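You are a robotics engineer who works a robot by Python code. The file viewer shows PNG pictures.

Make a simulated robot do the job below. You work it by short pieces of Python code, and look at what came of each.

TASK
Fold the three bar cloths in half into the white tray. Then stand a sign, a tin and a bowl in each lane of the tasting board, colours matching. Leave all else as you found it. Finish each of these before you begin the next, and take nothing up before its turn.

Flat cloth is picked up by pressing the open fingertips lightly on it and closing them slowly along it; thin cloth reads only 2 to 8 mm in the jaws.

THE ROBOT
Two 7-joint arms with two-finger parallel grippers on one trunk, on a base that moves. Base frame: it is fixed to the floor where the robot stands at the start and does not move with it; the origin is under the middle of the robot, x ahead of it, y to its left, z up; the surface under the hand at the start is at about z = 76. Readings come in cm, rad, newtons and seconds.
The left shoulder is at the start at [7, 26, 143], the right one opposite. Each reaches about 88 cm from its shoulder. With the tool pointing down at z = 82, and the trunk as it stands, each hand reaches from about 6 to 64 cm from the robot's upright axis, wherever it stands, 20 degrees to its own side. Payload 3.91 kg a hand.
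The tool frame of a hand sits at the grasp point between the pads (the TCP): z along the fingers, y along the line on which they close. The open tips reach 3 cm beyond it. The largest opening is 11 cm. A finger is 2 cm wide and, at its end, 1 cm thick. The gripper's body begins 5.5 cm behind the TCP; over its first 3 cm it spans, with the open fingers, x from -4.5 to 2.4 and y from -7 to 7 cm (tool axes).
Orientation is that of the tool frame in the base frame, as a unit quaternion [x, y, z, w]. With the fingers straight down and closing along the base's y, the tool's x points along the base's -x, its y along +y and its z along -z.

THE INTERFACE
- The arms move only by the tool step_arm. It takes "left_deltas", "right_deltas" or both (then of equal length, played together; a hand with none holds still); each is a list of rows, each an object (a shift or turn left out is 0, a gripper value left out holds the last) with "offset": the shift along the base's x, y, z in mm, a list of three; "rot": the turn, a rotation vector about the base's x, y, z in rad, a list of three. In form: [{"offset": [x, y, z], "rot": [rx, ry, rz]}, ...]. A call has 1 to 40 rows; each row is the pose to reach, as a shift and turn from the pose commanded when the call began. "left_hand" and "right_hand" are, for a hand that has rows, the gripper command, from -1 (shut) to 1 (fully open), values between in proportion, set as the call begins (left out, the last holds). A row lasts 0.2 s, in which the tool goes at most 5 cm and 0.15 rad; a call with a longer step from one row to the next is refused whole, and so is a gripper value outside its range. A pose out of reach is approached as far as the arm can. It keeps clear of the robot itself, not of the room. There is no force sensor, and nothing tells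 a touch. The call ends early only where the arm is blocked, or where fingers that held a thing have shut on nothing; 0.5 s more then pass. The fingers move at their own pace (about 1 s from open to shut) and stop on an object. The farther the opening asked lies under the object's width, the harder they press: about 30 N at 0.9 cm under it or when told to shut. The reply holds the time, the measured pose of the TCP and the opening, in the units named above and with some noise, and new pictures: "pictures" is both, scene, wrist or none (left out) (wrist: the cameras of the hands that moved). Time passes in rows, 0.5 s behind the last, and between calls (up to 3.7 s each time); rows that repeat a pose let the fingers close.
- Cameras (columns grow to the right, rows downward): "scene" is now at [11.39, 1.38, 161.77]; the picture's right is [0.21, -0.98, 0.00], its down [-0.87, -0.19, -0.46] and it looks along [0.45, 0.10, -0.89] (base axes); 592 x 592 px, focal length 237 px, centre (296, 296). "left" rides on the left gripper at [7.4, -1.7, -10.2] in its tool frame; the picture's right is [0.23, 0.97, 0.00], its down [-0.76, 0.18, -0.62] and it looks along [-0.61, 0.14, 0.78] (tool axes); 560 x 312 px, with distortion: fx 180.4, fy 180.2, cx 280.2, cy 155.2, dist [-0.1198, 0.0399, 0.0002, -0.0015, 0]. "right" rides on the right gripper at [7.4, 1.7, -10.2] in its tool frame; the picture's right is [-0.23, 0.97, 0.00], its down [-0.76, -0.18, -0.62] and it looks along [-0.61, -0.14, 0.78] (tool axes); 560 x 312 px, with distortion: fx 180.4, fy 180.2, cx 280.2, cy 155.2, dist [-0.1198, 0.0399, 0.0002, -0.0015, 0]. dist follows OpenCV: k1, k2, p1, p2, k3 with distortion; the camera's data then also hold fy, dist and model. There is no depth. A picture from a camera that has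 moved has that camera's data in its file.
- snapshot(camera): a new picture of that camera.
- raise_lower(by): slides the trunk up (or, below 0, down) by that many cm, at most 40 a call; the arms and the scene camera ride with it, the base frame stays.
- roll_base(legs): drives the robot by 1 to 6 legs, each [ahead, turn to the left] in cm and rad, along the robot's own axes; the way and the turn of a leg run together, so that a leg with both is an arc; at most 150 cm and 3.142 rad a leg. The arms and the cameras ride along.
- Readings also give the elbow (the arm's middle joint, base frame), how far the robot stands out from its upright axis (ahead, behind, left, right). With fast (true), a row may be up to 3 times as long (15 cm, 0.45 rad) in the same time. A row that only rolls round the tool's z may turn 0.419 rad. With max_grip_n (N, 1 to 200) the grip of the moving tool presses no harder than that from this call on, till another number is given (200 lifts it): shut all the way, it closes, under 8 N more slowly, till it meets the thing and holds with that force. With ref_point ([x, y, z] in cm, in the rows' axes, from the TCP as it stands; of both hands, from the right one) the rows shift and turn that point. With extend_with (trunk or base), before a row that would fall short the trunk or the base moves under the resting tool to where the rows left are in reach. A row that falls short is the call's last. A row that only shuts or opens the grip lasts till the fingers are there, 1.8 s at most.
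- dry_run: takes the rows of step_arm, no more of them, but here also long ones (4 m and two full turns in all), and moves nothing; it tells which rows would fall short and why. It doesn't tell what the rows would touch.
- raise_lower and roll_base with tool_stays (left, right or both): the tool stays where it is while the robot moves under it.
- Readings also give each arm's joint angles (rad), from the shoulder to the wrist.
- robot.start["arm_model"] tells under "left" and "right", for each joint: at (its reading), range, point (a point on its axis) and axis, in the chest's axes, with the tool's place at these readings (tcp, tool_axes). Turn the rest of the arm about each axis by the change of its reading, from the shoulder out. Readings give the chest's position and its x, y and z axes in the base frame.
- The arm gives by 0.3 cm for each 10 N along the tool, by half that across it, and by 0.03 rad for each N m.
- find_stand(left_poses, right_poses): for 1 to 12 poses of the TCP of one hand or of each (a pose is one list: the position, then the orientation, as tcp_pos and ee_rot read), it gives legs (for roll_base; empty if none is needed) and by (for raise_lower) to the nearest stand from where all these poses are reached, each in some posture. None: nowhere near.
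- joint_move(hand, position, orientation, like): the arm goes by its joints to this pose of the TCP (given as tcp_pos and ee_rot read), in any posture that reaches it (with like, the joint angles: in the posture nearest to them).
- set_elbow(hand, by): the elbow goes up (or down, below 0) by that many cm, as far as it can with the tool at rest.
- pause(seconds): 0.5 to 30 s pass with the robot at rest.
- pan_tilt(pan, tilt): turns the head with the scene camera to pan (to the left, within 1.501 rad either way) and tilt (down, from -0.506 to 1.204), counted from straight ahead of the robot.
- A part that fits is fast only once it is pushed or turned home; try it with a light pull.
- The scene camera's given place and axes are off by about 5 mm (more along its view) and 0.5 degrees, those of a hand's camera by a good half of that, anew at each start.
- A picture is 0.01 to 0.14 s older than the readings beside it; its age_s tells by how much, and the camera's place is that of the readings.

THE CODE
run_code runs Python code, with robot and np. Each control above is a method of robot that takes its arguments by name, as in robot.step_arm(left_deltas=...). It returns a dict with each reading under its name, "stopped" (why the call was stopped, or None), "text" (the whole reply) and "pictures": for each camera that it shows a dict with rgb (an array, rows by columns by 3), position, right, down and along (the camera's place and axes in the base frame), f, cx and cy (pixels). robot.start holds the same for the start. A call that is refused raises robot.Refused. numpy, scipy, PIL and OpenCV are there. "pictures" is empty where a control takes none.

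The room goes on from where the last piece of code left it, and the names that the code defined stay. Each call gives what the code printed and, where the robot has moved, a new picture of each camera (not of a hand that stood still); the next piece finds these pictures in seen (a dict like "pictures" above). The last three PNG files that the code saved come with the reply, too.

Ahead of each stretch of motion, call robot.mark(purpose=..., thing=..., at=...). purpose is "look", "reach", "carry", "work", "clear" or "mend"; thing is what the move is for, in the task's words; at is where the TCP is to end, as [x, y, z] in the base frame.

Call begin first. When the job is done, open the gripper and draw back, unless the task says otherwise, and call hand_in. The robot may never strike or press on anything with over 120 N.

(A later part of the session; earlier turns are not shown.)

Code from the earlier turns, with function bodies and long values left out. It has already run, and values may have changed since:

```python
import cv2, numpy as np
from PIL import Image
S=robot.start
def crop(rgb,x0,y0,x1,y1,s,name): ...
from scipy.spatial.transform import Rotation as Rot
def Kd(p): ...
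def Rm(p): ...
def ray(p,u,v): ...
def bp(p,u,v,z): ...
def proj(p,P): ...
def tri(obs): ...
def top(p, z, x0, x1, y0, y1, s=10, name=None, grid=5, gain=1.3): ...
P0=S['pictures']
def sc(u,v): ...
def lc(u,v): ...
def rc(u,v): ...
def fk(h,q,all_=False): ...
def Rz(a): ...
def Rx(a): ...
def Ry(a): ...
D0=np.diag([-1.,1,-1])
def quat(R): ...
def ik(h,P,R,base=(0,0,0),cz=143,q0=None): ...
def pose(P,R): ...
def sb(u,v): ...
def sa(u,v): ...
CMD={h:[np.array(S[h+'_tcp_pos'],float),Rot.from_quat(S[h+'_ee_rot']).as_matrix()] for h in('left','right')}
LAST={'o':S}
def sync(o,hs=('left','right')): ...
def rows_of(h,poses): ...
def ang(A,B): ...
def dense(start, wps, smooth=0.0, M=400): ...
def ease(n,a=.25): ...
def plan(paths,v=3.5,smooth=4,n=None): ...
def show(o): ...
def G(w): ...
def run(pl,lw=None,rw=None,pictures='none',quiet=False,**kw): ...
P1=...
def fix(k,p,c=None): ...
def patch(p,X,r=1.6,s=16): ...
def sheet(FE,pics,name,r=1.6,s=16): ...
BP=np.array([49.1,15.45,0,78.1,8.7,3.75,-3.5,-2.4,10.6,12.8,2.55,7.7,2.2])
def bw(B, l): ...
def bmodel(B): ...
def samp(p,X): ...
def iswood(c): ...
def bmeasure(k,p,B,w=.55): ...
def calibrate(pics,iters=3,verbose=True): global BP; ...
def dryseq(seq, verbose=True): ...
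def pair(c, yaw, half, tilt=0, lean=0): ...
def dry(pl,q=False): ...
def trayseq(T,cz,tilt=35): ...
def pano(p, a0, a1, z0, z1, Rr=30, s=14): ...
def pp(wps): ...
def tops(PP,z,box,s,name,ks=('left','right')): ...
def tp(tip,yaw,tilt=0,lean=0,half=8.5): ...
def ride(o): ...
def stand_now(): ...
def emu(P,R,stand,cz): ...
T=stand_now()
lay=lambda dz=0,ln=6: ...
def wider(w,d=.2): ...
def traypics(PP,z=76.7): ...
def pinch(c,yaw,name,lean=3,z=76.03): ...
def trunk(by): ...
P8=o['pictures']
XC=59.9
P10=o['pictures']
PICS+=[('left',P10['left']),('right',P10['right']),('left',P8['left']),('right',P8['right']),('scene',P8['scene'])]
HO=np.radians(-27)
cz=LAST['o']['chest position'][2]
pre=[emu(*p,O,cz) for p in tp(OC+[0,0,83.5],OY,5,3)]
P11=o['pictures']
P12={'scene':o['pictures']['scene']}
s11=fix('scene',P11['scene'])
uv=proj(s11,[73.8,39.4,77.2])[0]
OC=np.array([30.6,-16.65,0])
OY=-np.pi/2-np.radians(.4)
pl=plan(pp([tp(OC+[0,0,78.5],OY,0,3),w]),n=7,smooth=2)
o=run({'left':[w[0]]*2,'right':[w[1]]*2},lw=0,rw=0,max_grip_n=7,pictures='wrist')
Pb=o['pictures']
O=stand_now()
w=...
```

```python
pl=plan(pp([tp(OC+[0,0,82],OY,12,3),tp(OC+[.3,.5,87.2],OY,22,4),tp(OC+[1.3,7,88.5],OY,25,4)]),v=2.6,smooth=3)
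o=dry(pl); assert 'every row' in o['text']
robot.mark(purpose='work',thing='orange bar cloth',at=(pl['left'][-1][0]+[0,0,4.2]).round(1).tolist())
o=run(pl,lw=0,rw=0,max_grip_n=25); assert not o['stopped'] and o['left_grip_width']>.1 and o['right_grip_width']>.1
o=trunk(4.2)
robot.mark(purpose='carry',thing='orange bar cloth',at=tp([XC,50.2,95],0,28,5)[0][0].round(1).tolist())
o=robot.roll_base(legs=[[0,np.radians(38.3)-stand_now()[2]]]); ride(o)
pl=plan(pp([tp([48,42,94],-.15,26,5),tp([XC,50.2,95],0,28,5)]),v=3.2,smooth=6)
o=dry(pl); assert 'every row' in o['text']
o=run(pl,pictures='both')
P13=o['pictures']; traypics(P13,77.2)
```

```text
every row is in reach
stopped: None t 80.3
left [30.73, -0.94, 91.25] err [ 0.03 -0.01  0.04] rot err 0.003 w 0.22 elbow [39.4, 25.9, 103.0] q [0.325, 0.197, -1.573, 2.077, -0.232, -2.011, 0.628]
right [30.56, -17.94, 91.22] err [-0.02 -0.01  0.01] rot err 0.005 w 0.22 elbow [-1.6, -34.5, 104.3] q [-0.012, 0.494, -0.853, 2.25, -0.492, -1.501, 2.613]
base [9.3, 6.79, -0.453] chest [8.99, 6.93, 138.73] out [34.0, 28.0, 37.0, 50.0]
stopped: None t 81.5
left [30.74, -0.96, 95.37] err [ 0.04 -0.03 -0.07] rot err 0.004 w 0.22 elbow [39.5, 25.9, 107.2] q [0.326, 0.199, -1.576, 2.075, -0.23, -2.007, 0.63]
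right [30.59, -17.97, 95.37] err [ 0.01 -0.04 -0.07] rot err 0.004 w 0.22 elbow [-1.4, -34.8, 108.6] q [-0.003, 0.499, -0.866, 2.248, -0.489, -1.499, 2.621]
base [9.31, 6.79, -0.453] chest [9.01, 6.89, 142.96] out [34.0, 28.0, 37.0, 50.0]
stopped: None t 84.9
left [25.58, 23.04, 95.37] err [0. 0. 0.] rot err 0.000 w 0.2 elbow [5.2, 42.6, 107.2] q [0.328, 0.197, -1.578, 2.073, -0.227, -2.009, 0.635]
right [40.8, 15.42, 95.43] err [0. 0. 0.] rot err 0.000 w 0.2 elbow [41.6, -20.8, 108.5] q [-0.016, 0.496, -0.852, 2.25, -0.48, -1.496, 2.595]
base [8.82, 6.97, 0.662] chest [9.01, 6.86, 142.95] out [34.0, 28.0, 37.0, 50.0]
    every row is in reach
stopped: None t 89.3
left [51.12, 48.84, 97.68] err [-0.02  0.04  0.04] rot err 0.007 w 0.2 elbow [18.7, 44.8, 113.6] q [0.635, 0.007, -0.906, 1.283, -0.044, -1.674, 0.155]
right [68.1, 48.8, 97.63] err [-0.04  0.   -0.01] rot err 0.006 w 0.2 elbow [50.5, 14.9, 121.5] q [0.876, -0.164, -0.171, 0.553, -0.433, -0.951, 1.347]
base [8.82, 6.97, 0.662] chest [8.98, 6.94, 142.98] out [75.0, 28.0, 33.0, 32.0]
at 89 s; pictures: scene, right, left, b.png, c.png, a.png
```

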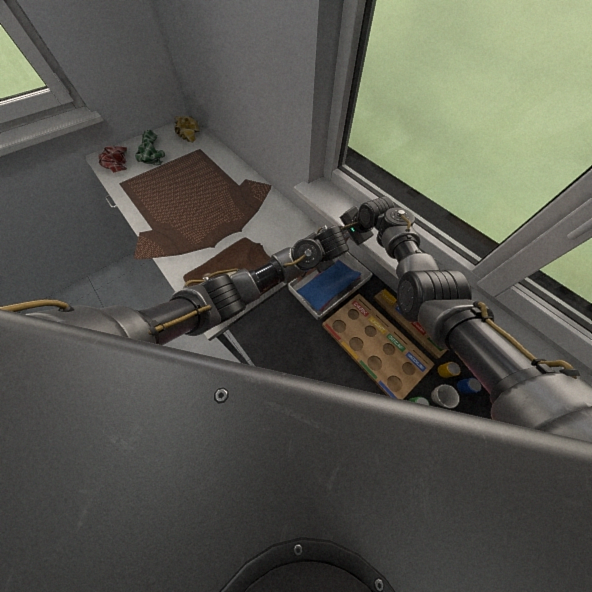

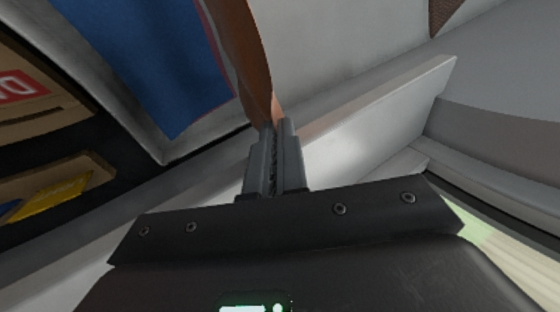

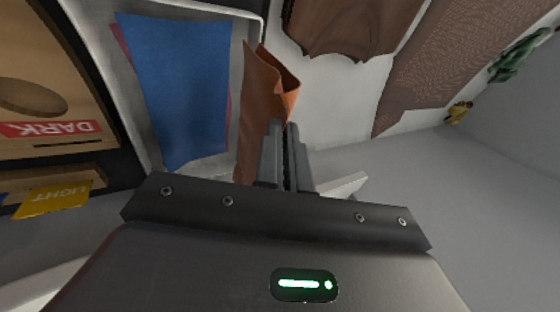

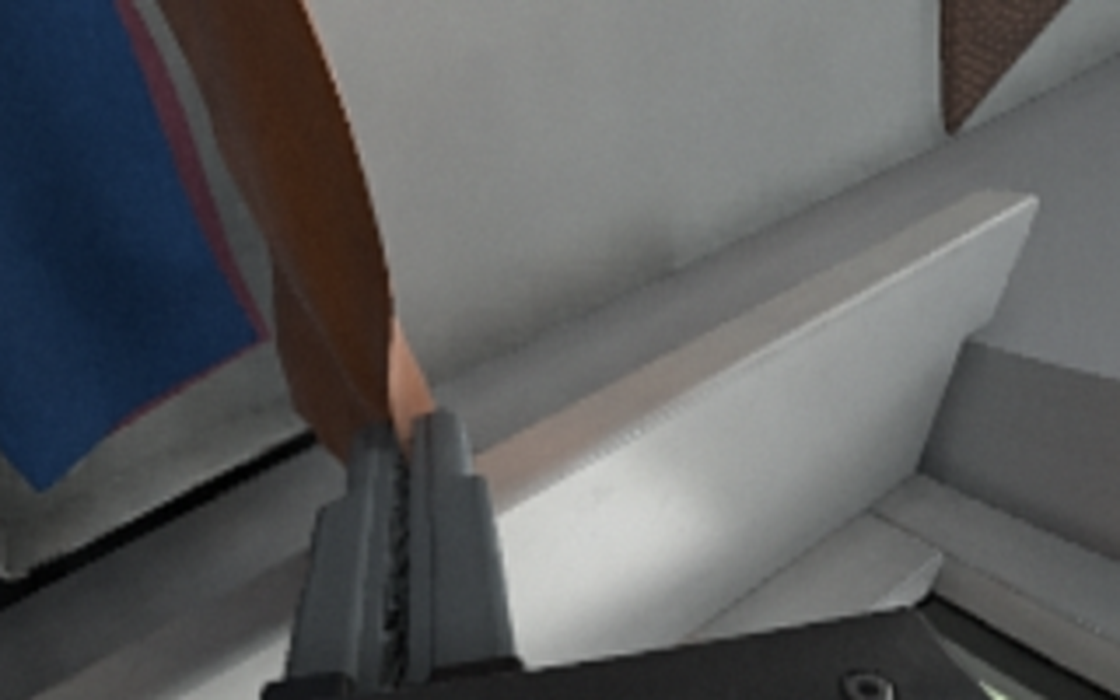

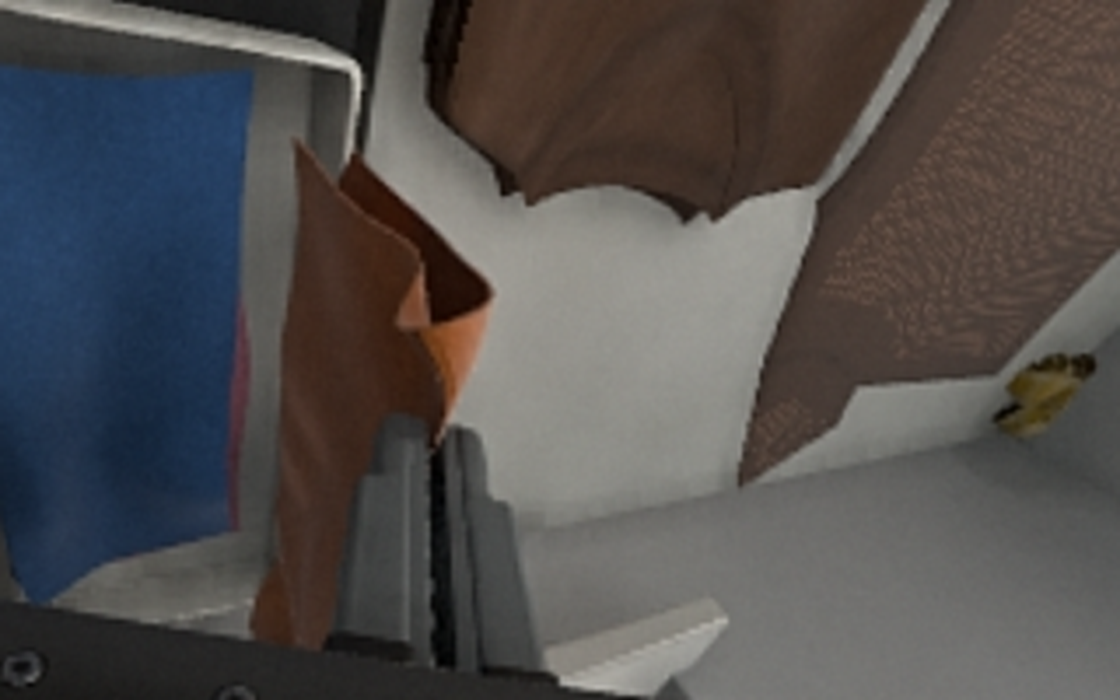

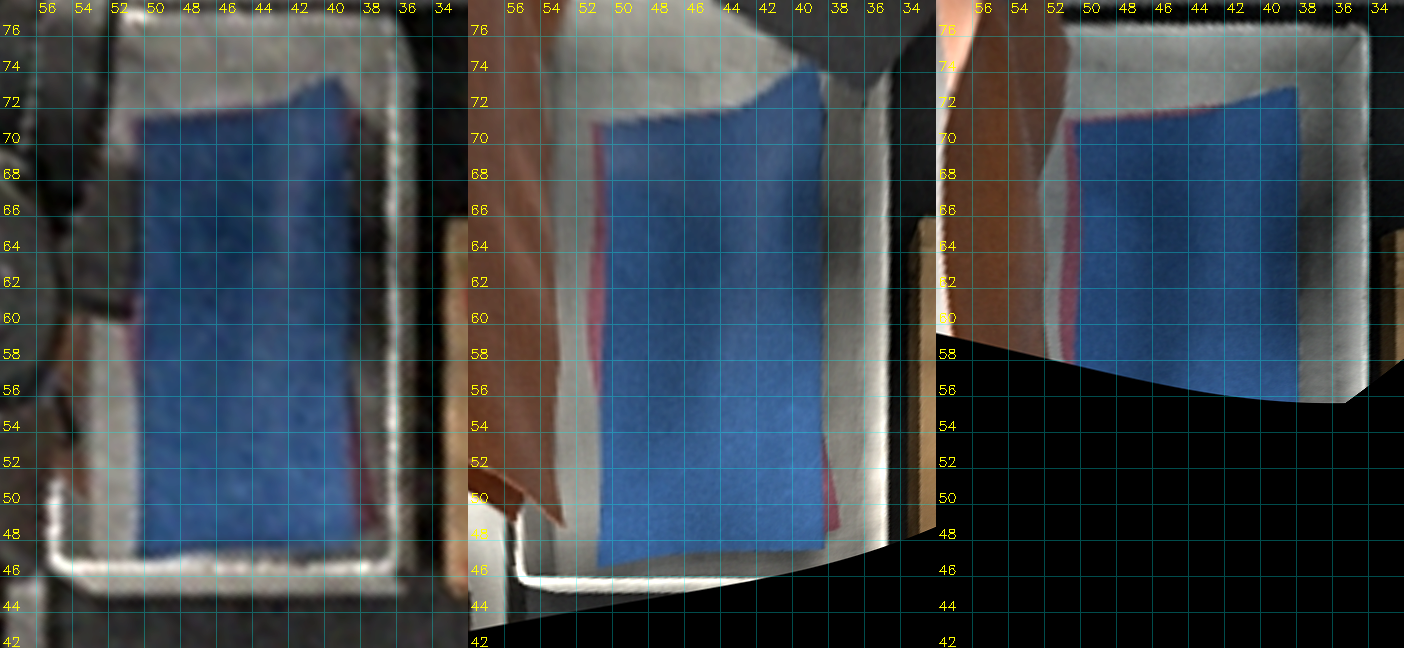

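```python
T=stand_now()
way=[tp([XC,50.4,90],0,28,6),tp([XC,50.5,88.1],0,28,6),tp([XC,48.7,86.5],0,29,6),tp([XC,44.6,83.1],0,31,6),tp([XC,41.8,80.5],0,32,6),tp([XC,40.5,79.2],0,32,6)]
o=dryseq([(T,138.8,*w) for w in [tp([XC,50.2,90.8],0,28,5)]+way+[tp([XC-1,37,85],0,30,6)]]); assert 'every row' in o['text']
robot.mark(purpose='work',thing='orange bar cloth',at=way[-1][0][0].round(1).tolist())
o=trunk(-4.2)
pl=plan(pp(way),n=14,smooth=1.5)
o=dry(pl); assert 'every row' in o['text']
o=run(pl,pictures='both')
P14=o['pictures']; traypics(P14,77.5)
```

```text
every row is in reach
stopped: None t 91.5
left [51.11, 48.75, 93.55] err [-0.03 -0.05  0.16] rot err 0.007 w 0.2 elbow [18.7, 44.8, 109.4] q [0.635, 0.005, -0.892, 1.283, -0.096, -1.677, 0.195]
right [68.15, 48.76, 93.54] err [ 0.01 -0.04  0.15] rot err 0.006 w 0.2 elbow [50.7, 14.9, 117.4] q [0.883, -0.157, -0.187, 0.548, -0.454, -0.942, 1.377]
base [8.82, 6.97, 0.662] chest [8.95, 6.88, 138.73] out [75.0, 28.0, 33.0, 32.0]
    every row is in reach
stopped: None t 94.8
left [51.07, 38.95, 81.75] err [-0.02  0.03  0.02] rot err 0.003 w 0.2 elbow [21.5, 37.7, 109.2] q [0.611, -0.175, -1.265, 0.86, 0.052, -1.415, 0.421]
right [68.08, 38.95, 81.77] err [-0.01  0.03  0.04] rot err 0.007 w 0.2 elbow [48.9, 6.8, 109.7] q [0.616, -0.021, -0.166, 0.668, -0.487, -0.717, 1.295]
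base [8.82, 6.97, 0.662] chest [9.01, 6.95, 138.73] out [69.0, 28.0, 33.0, 32.0]
at 95 s; pictures: scene, right, left, b.png, c.png, a.png
```

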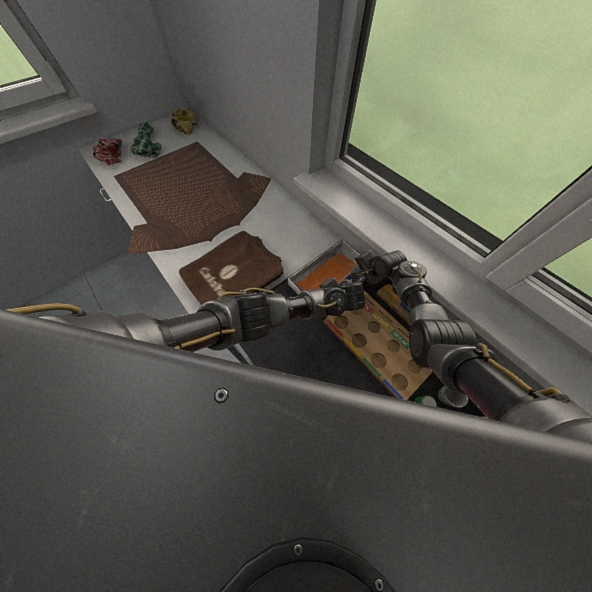

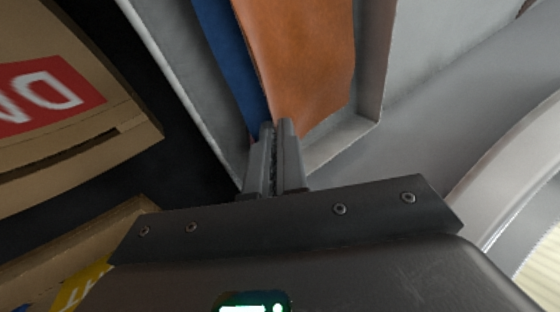

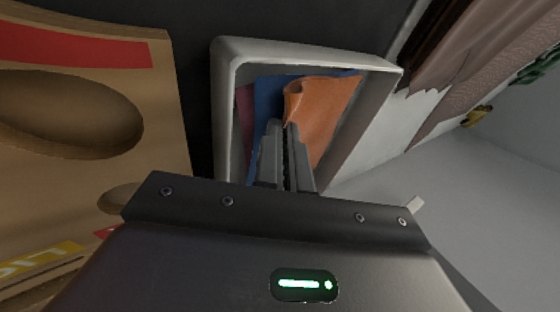

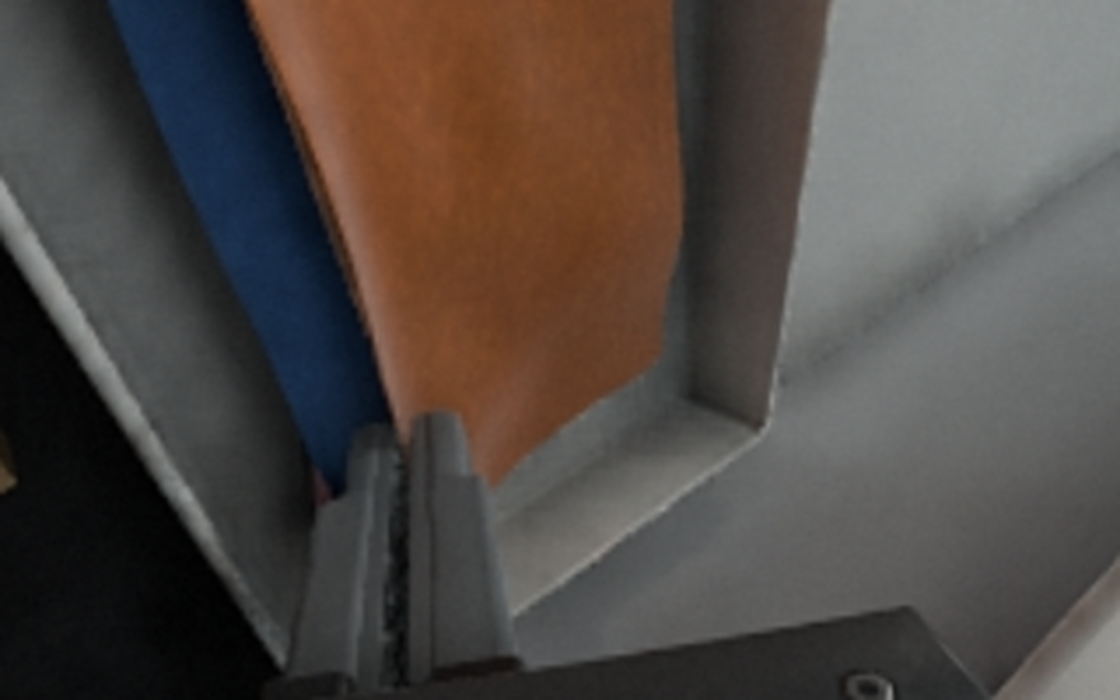

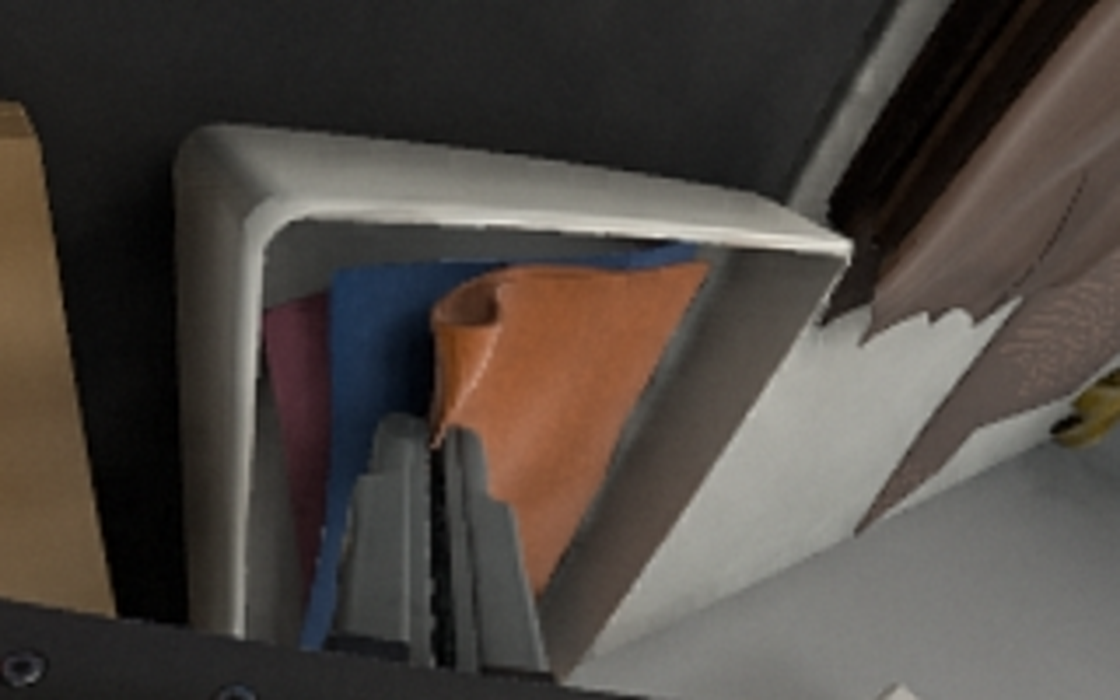

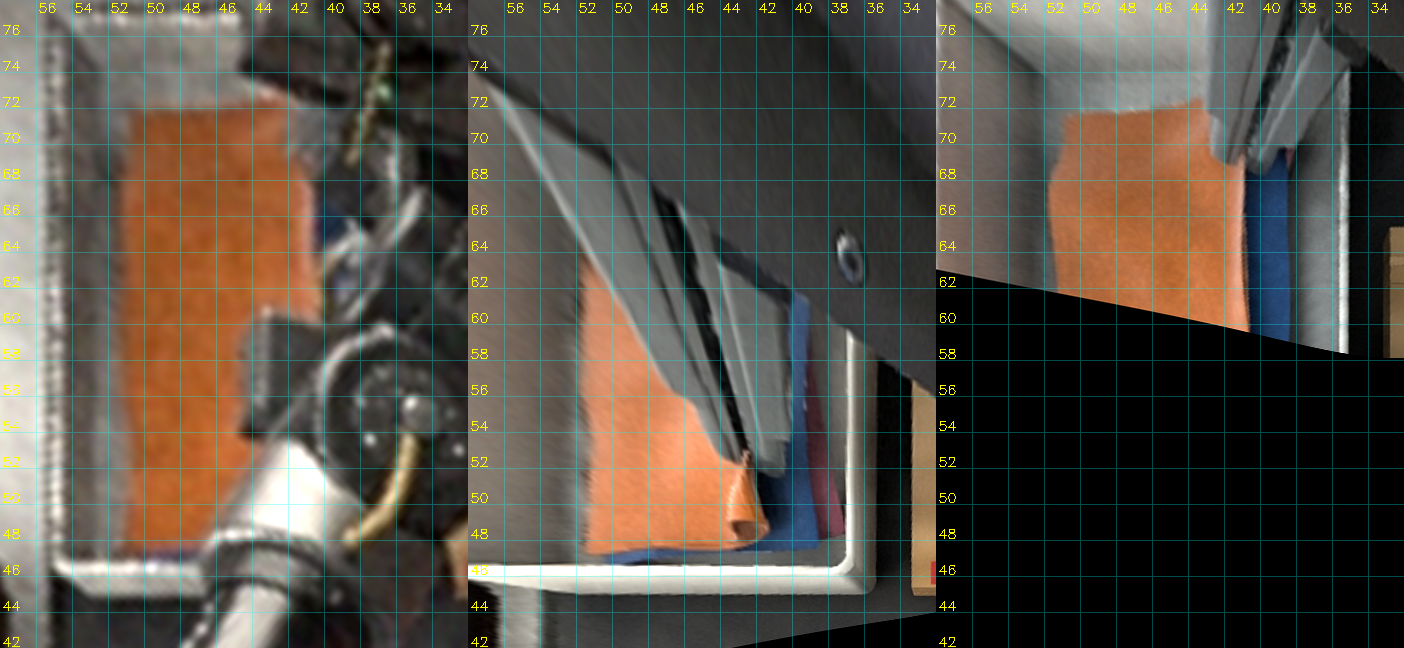

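```python
pl=plan(pp([tp([XC,38.8,80.4],0,32,6),tp([XC-.3,37.4,82.2],0,32,6),tp([XC-1.5,36.5,86],0,28,6)]),n=8,smooth=1)
for h in pl: pl[h]=[tuple(CMD[h])]*2+pl[h]
o=dry(pl); assert 'every row' in o['text']
robot.mark(purpose='clear',thing='orange bar cloth',at=pl['left'][-1][0].round(1).tolist())
o=run(pl,lw=2.0,rw=2.0,pictures='both')
P15=o['pictures']; traypics(P15,77.5)
```

```text
every row is in reach
stopped: None t 97.8
left [49.56, 35.09, 88.65] err [-0.03 -0.01  0.02] rot err 0.005 w 2.01 elbow [19.3, 39.2, 108.0] q [0.571, -0.11, -1.206, 1.246, 0.049, -1.691, 0.38]
right [66.61, 35.1, 88.64] err [0.02 0.   0.01] rot err 0.005 w 2.01 elbow [46.4, 3.0, 106.5] q [0.475, 0.01, -0.073, 1.171, -0.764, -1.1, 1.543]
base [8.82, 6.97, 0.662] chest [9.01, 6.93, 138.79] out [66.0, 28.0, 32.0, 32.0]
at 98 s; pictures: scene, right, left, b.png, c.png, a.png
```

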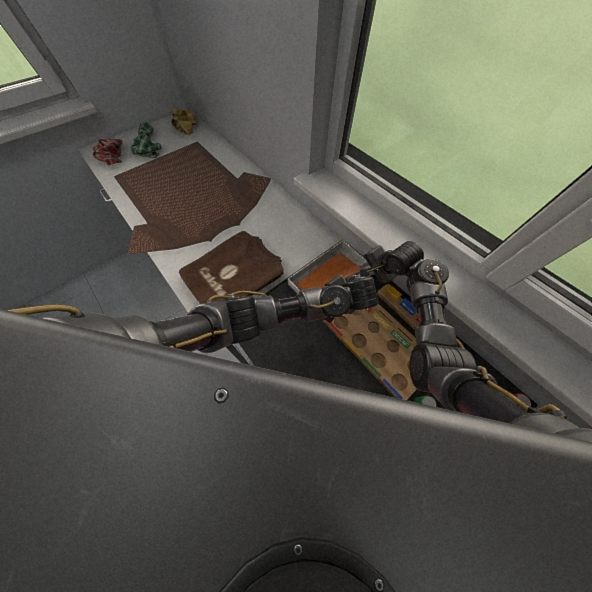

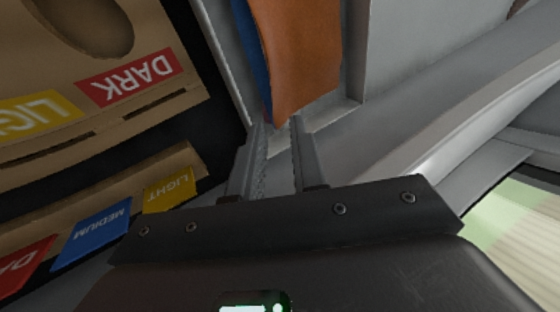

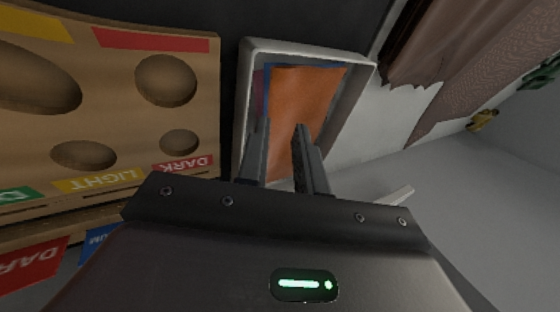

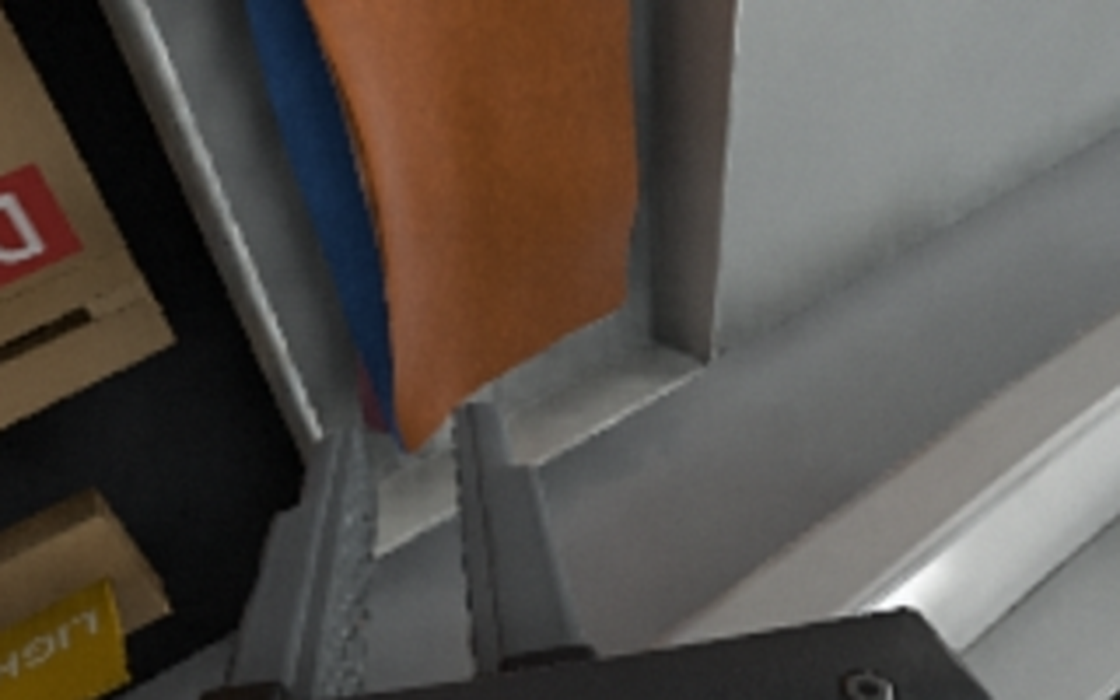

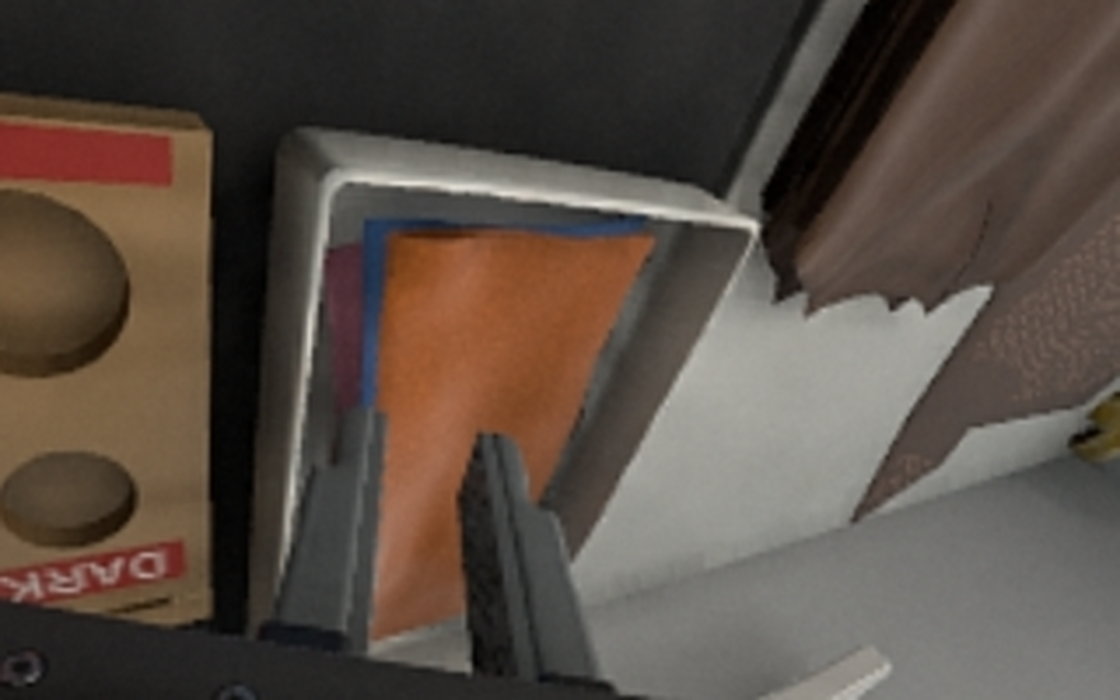

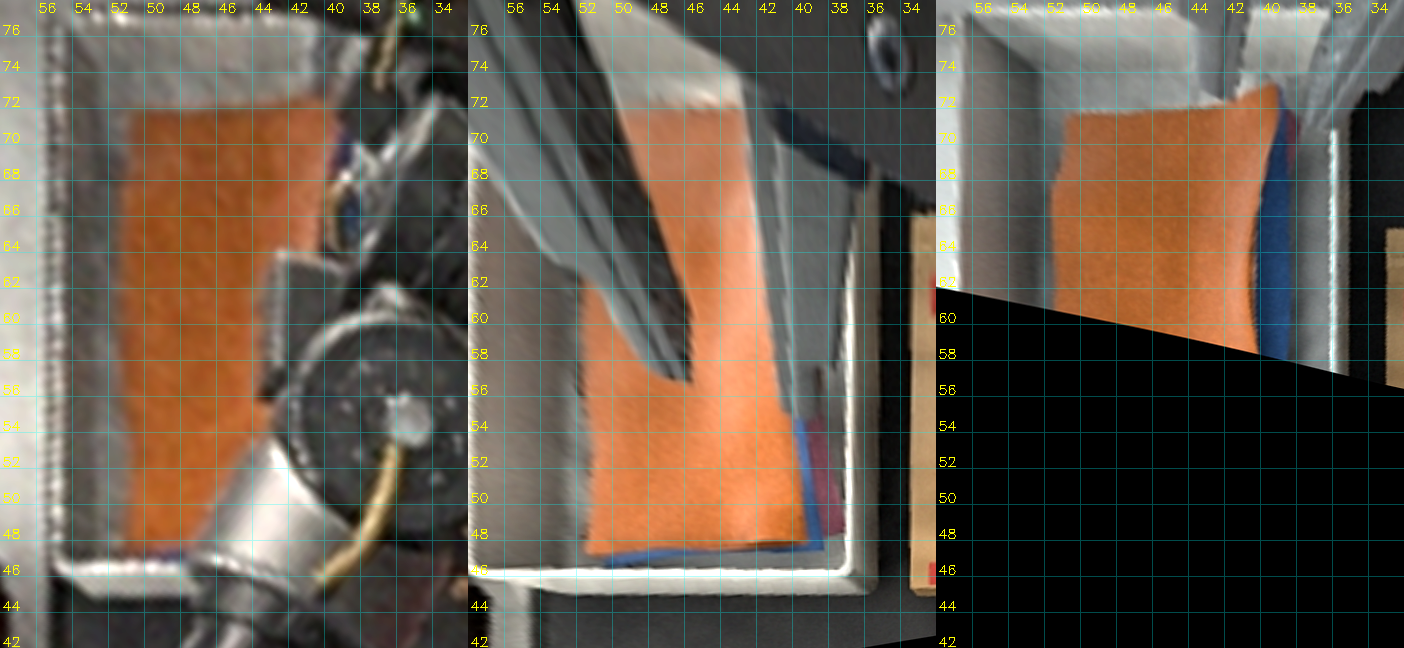

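```python
PICS+=[('left',P15['left']),('right',P15['right']),('left',P11['left']),('right',P11['right']),('scene',P12['scene']),('left',P12['left']),('left',P13['left']),('scene',P11['scene'])]
calibrate(PICS,2)
def front(p,x,y0,y1,z0,z1,s=30,gain=1.6,grid=2):
    ys=y1-(np.arange(int((y1-y0)*s))+.5)/s; zs=z1-(np.arange(int((z1-z0)*s))+.5)/s
    Z,Y=np.meshgrid(zs,ys,indexing='ij')
    uv=proj(p,np.stack([np.full(Z.size,x),Y.ravel(),Z.ravel()],1)).astype(np.float32)
    im=cv2.remap(p['rgb'],uv[:,0].reshape(Z.shape),uv[:,1].reshape(Z.shape),cv2.INTER_CUBIC)
    im=np.clip(im*gain,0,255).astype(np.uint8); ov=im.copy()
    for z in np.arange(np.ceil(z0/grid)*grid,z1,grid):
        r=int((z1-z)*s); cv2.line(ov,(0,r),(im.shape[1],r),(0,255,255),1)
    for y in np.arange(np.ceil(y0/grid)*grid,y1,grid):
        c=int((y1-y)*s); cv2.line(ov,(c,0),(c,im.shape[0]),(0,255,255),1)
    im=cv2.addWeighted(ov,.3,im,.7,0)
    for z in np.arange(np.ceil(z0/grid)*grid,z1,grid): cv2.putText(im,'%g'%z,(2,int((z1-z)*s)-2),0,.45,(255,255,0),1)
    for y in np.arange(np.ceil(y0/grid)*grid,y1,grid): cv2.putText(im,'%g'%y,(int((y1-y)*s)+2,12),0,.45,(255,255,0),1)
    return im
views=[('left',PICS[6][1]),('left',P11['left']),('right',P11['right']),('right',P15['right']),('right',P10['right'])]
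Image.fromarray(np.vstack([front(fix(k,p),71.3,-5,31,76,85,34) for k,p in views])).save('a.png')
Image.fromarray(np.vstack([top(fix(k,p),BP[3],58,67,-4,34,34,grid=2,gain=1.6) for k,p in [('left',P0['left']),('left',PICS[6][1]),('right',P15['right']),('left',P13['left']),('right',P0['right'])]])).save('b.png')
```

```text
{'x0': 49.338, 'y0': 15.284, 'yaw': -0.001, 'z': 78.249, 'pitch': 8.784, 'hl': 3.774, 's0': -4.002, 's1': -2.851, 'l0': 10.297, 'l1': 12.452, 'rb': 2.602, 'xs': 7.574, 'rs': 2.245}
scene [ 0.0513 -0.1423  0.2105  0.0005  0.0021 -0.0039]
left [-0.0958 -0.0639 -0.3183 -0.0011 -0.0005  0.0052]
right [ 3.217e-01 -2.138e-01  4.015e-01 -2.400e-03  9.000e-04 -2.000e-04]
[(179, 0.13), (217, 0.2), (143, 0.16), (180, 0.13), (155, 0.21), (29, 0.2), (164, 0.18), (59, 0.16), (117, 0.18), (34, 0.21), (148, 0.15), (113, 0.18), (30, 0.2), (24, 0.24), (6, 0.1), (185, 0.11), (127, 0.17), (34, 0.25), (31, 0.21), (187, 0.19), (186, 0.14), (34, 0.15), (24, 0.26), (107, 0.13)]
[[-0.01, -0.01, -0.0], [-0.04, 0.01, -0.03], [0.06, 0.0, 0.01], [-0.01, -0.01, -0.0], [-0.0, -0.01, -0.02], [-0.03, 0.05, -0.01], [0.1, -0.04, 0.07], [0.02, 0.02, 0.01], [0.0, -0.0, 0.0], [-0.01, 0.02, -0.01], [0.0, 0.03, 0.0], [-0.01, -0.03, -0.01], [-0.0, 0.02, -0.0], [0.0, -0.02, 0.01], [0.01, 0.0, -0.0], [-0.01, 0.01, 0.0], [0.01, -0.0, -0.01], [0.01, -0.0, -0.0], [-0.01, 0.0, -0.01], [0.0, -0.02, 0.04], [-0.03, -0.01, -0.0], [0.01, 0.0, 0.0], [-0.0, -0.03, 0.01], [0.01, 0.02, 0.01]]
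at 98 s; pictures: a.png, b.png
```

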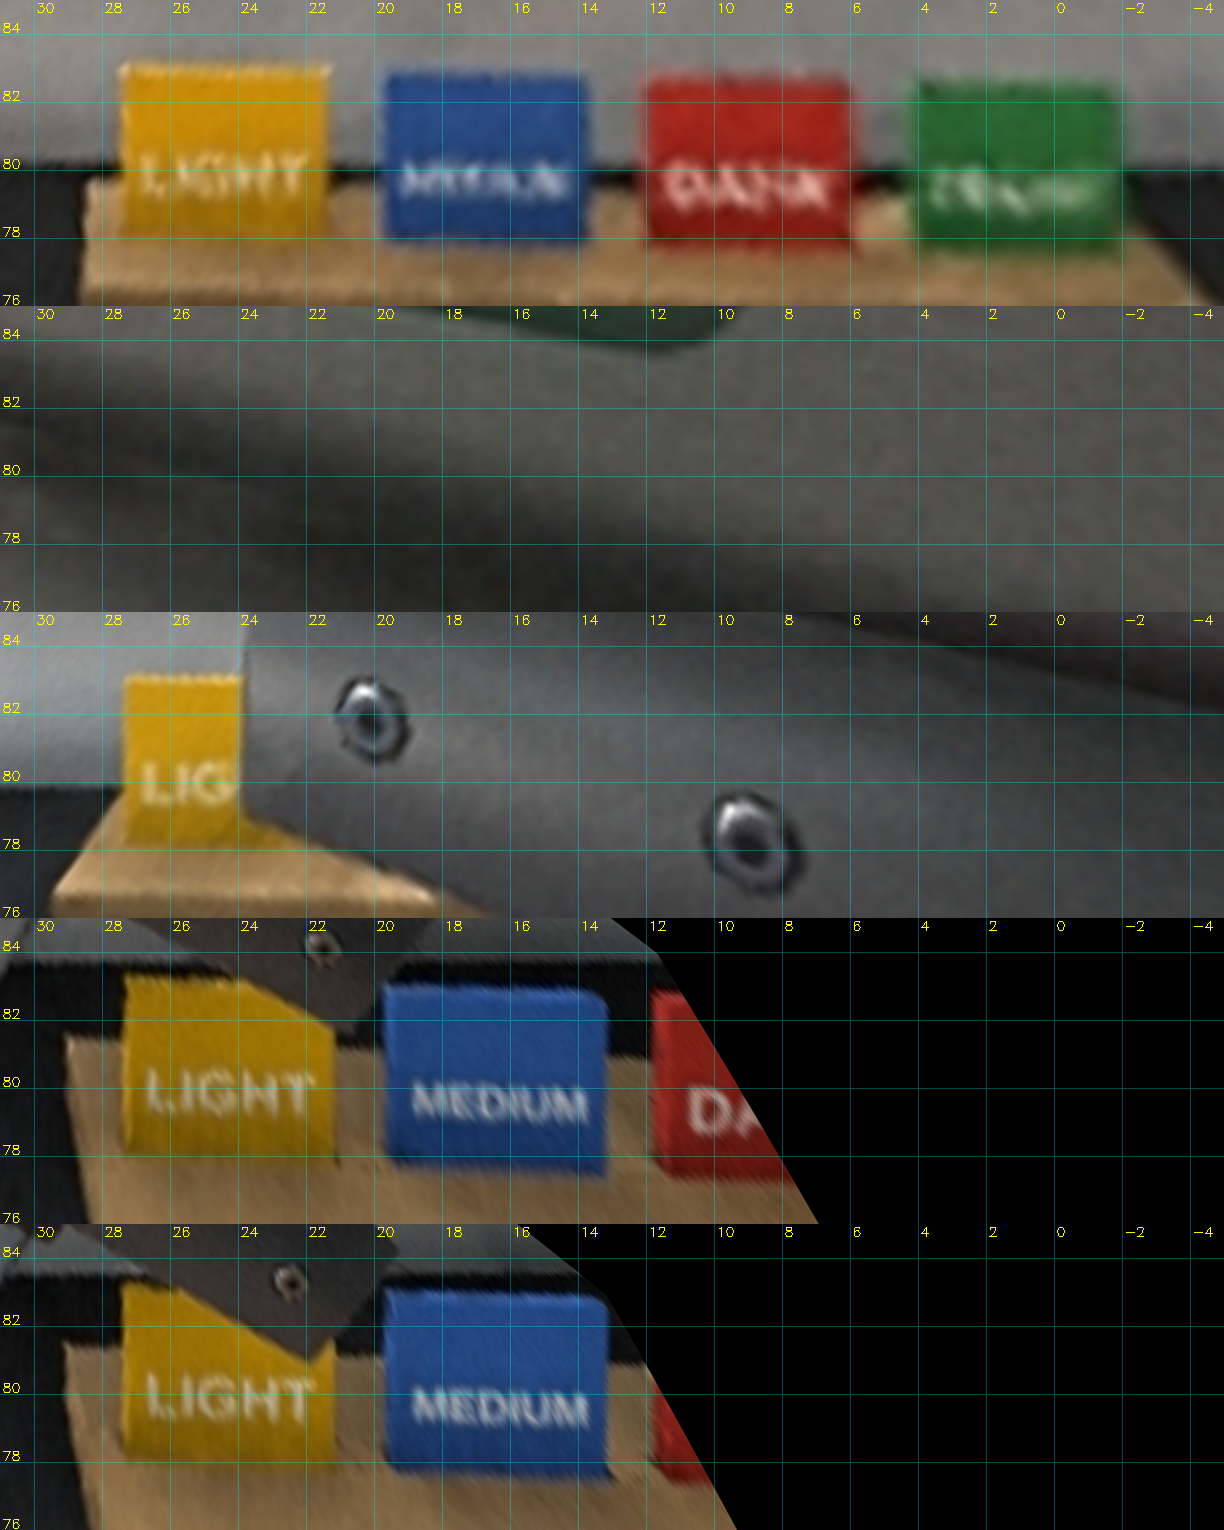

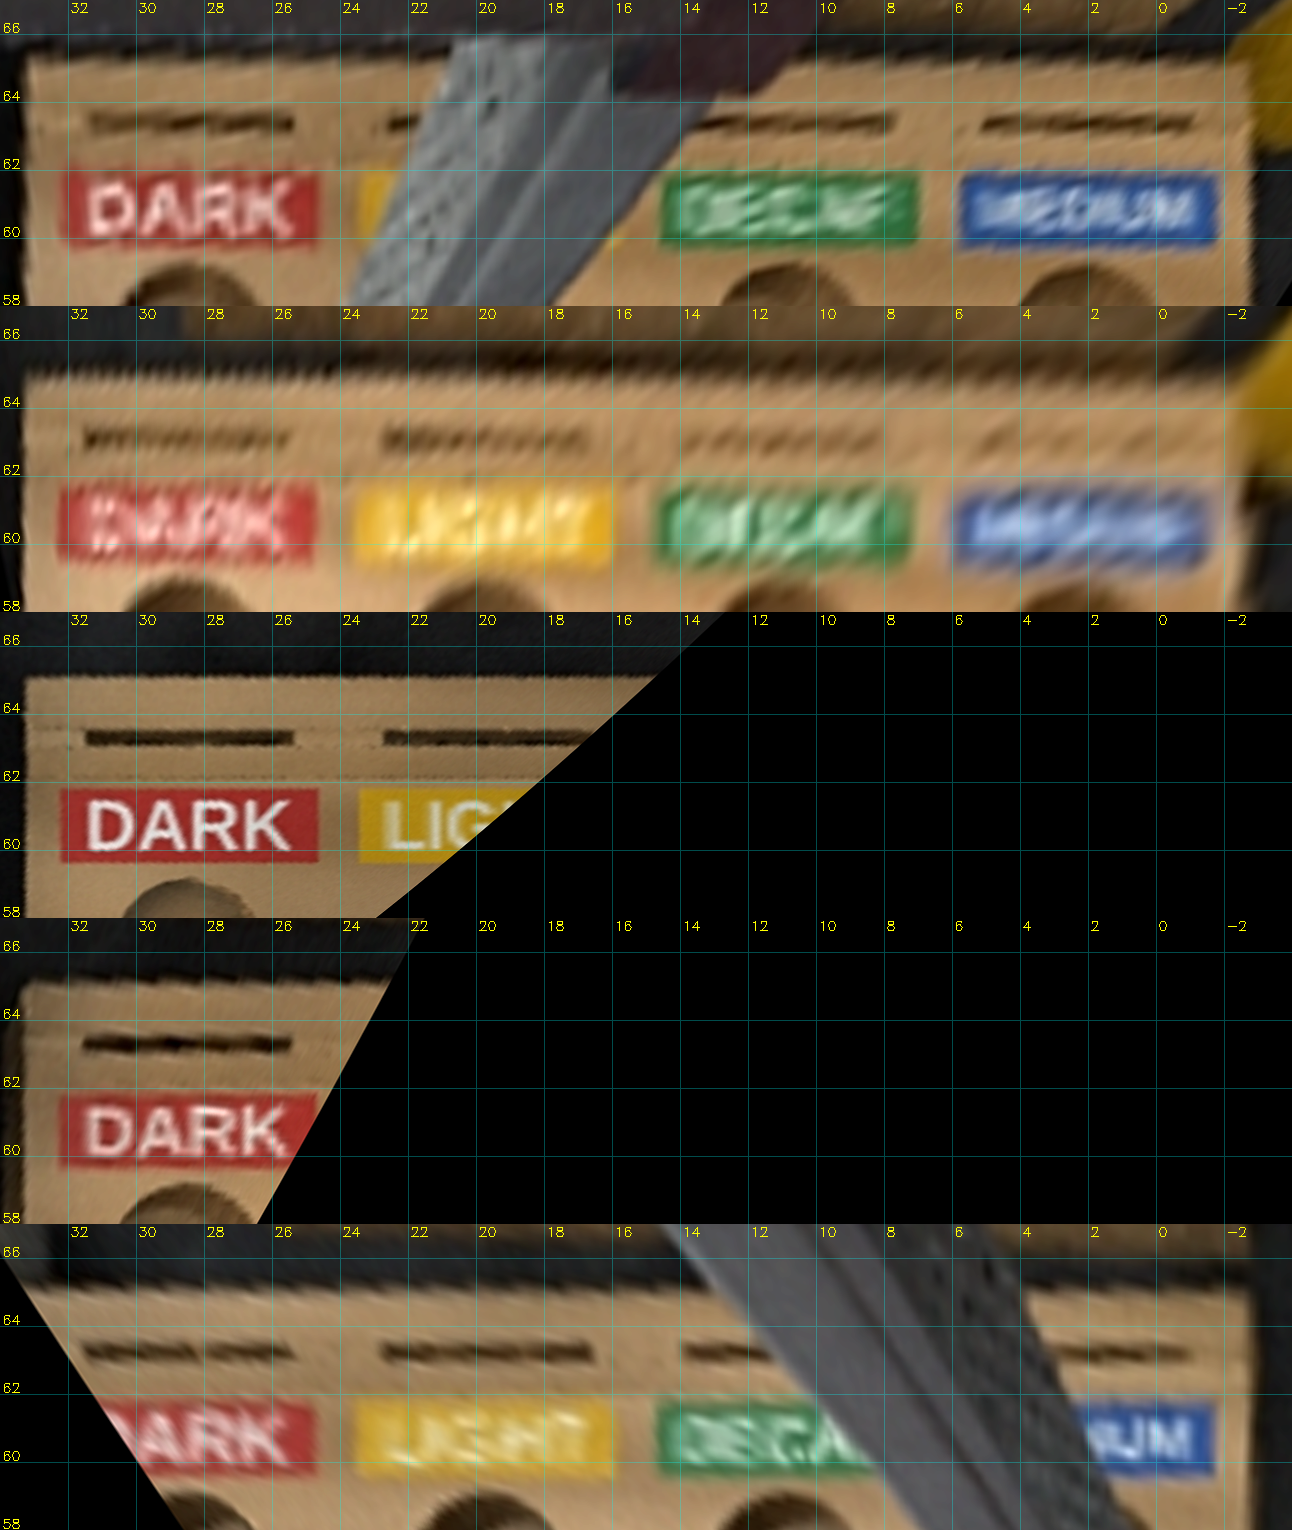

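```python
def toolcam(k,p,o):
    # camera expressed in the tool frame
    q=fix(k,p); R=Rot.from_quat(o[k+'_ee_rot']).as_matrix(); t=np.array(o[k+'_tcp_pos']); q=dict(q)
    q['position']=R.T@(q['position']-t)
    for a in('right','down','along'): q[a]=R.T@q[a]
    return q
def plane(p,o,ea,eb,ra,rb,s=60,gain=2):
    a=np.arange(ra[0],ra[1],1/s); b=np.arange(rb[0],rb[1],1/s); B,A=np.meshgrid(b,a,indexing='ij')
    uv=proj(p,np.array(o)+A.reshape(-1,1)*np.array(ea)+B.reshape(-1,1)*np.array(eb)).astype(np.float32)
    im=np.clip(cv2.remap(p['rgb'],uv[:,0].reshape(A.shape),uv[:,1].reshape(A.shape),cv2.INTER_CUBIC)*float(gain),0,255).astype(np.uint8); ov=im.copy()
    for t in np.arange(np.ceil(ra[0]),ra[1]): c=int((t-ra[0])*s); cv2.line(ov,(c,0),(c,im.shape[0]),(0,255,255),1)
    for t in np.arange(np.ceil(rb[0]),rb[1]): c=int((t-rb[0])*s); cv2.line(ov,(0,c),(im.shape[1],c),(0,255,255),1)
    im=cv2.addWeighted(ov,.3,im,.7,0)
    for t in np.arange(np.ceil(ra[0]),ra[1]): cv2.putText(im,'%g'%t,(int((t-ra[0])*s)+2,12),0,.45,(255,255,0),1)
    for t in np.arange(np.ceil(rb[0]),rb[1]): cv2.putText(im,'%g'%t,(2,int((t-rb[0])*s)-2),0,.45,(255,255,0),1)
    return im
tc=toolcam('right',P0['right'],S); tc2=toolcam('right',P15['right'],LAST['o'])
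Image.fromarray(np.hstack([plane(tc,[0,-5.5,0],[1,0,0],[0,0,1],(-3,3),(-5,4)),plane(tc,[0,5.5,0],[1,0,0],[0,0,1],(-3,3),(-5,4)),plane(tc2,[1,0,0],[0,1,0],[0,0,1],(-4,4),(-5,4))])).save('a.png')
vs=[('scene',P1['scene']),('scene',P12['scene']),('right',P0['right']),('right',PICS[7][1])]
Image.fromarray(np.hstack([top(fix(k,p),81.8,43,76,-29,-2,16,grid=2,gain=1.4) for k,p in vs])).save('b.png')
def RT(pitch,yaw=0): return Rz(np.radians(yaw))@Ry(-np.radians(pitch))@D0
def tipp(tip,R): return (np.array(tip,float)-3*R[:,2],R)
LY=[BP[1]+(1.5-i)*BP[4] for i in range(4)]; print(LY)
cz=138.7
for hd in (12,20,28,38):
    B=(T[0],T[1],np.radians(hd))
    poses=[tipp([70,25,87],RT(30)),tipp([71.7,24.5,81],RT(30)),tipp([63.7,28.5,84.5],RT(30)),tipp([63.7,28.5,81],RT(30)),tipp([71.7,1,85],RT(30)),tipp([71.7,1,81],RT(30)),tipp([63.7,2,85],RT(30)),tipp([63.7,2,81],RT(30)),
       tipp([72,-23,87],RT(30)),tipp([72,-23,79.5],RT(30)),tipp([57,28.5,88],RT(30)),tipp([57,28.5,80],RT(30)),
       tipp([49.5,-6.5,86],RT(0,-90)),tipp([49.5,-6.5,79.5],RT(0,-90)),tipp([57,11,86],RT(0,-90)),tipp([57,11,80],RT(0,-90)),
       tipp([49,-23,85],RT(12)),tipp([49,-23,80],RT(12)),tipp([49,28.5,88],RT(12)),tipp([49,28.5,80.5],RT(12))]
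    park=(np.array([T[0],T[1],0])+Rz(T[2])@[34,32,90],Rz(T[2])@RT(25))
    print(hd,end=''); dry({'right':[emu(*p,B,cz) for p in poses],'left':[park]*len(poses)})
```

```text
[np.float64(28.460432174658724), np.float64(19.676297914865742), np.float64(10.89216365507276), np.float64(2.108029395279779)]
12    left hand would fall short: row 1 (row 1: the arm would meet the robot's body; short by 3.1 cm and 0.07 rad | right hand would fall short: row 2, 4, 12, 15, 17, 19, 20 (row 2: the arm would meet the robot's body; short by 1.5 cm and 0.0 rad; the last pose is in reach with the trunk moved by -25.0 cm
20    left hand would fall short: row 1 (row 1: the arm would meet the robot's body; short by 3.1 cm and 0.07 rad | right hand would fall short: row 18, 19, 20 (row 18: the arm would meet the robot's body; short by 1.7 cm and 0.0 rad; the last pose is in reach with the trunk moved by -25.0 cm
28    left hand would fall short: row 1 (row 1: the arm would meet the robot's body; short by 3.1 cm and 0.07 rad | right hand would fall short: row 18, 19, 20 (row 18: the arm would meet the robot's body; short by 3.9 cm and 0.0 rad; the last pose is in reach with the trunk moved by -25.0 cm
38    left hand would fall short: row 1 (row 1: the arm would meet the robot's body; short by 3.1 cm and 0.07 rad | right hand would fall short: row 18, 19 (row 18: the arm would meet the robot's body; short by 4.0 cm and 0.0 rad; the last pose is in reach with the trunk moved by -30.0 cm
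at 98 s; pictures: scene, a.png, b.png
```

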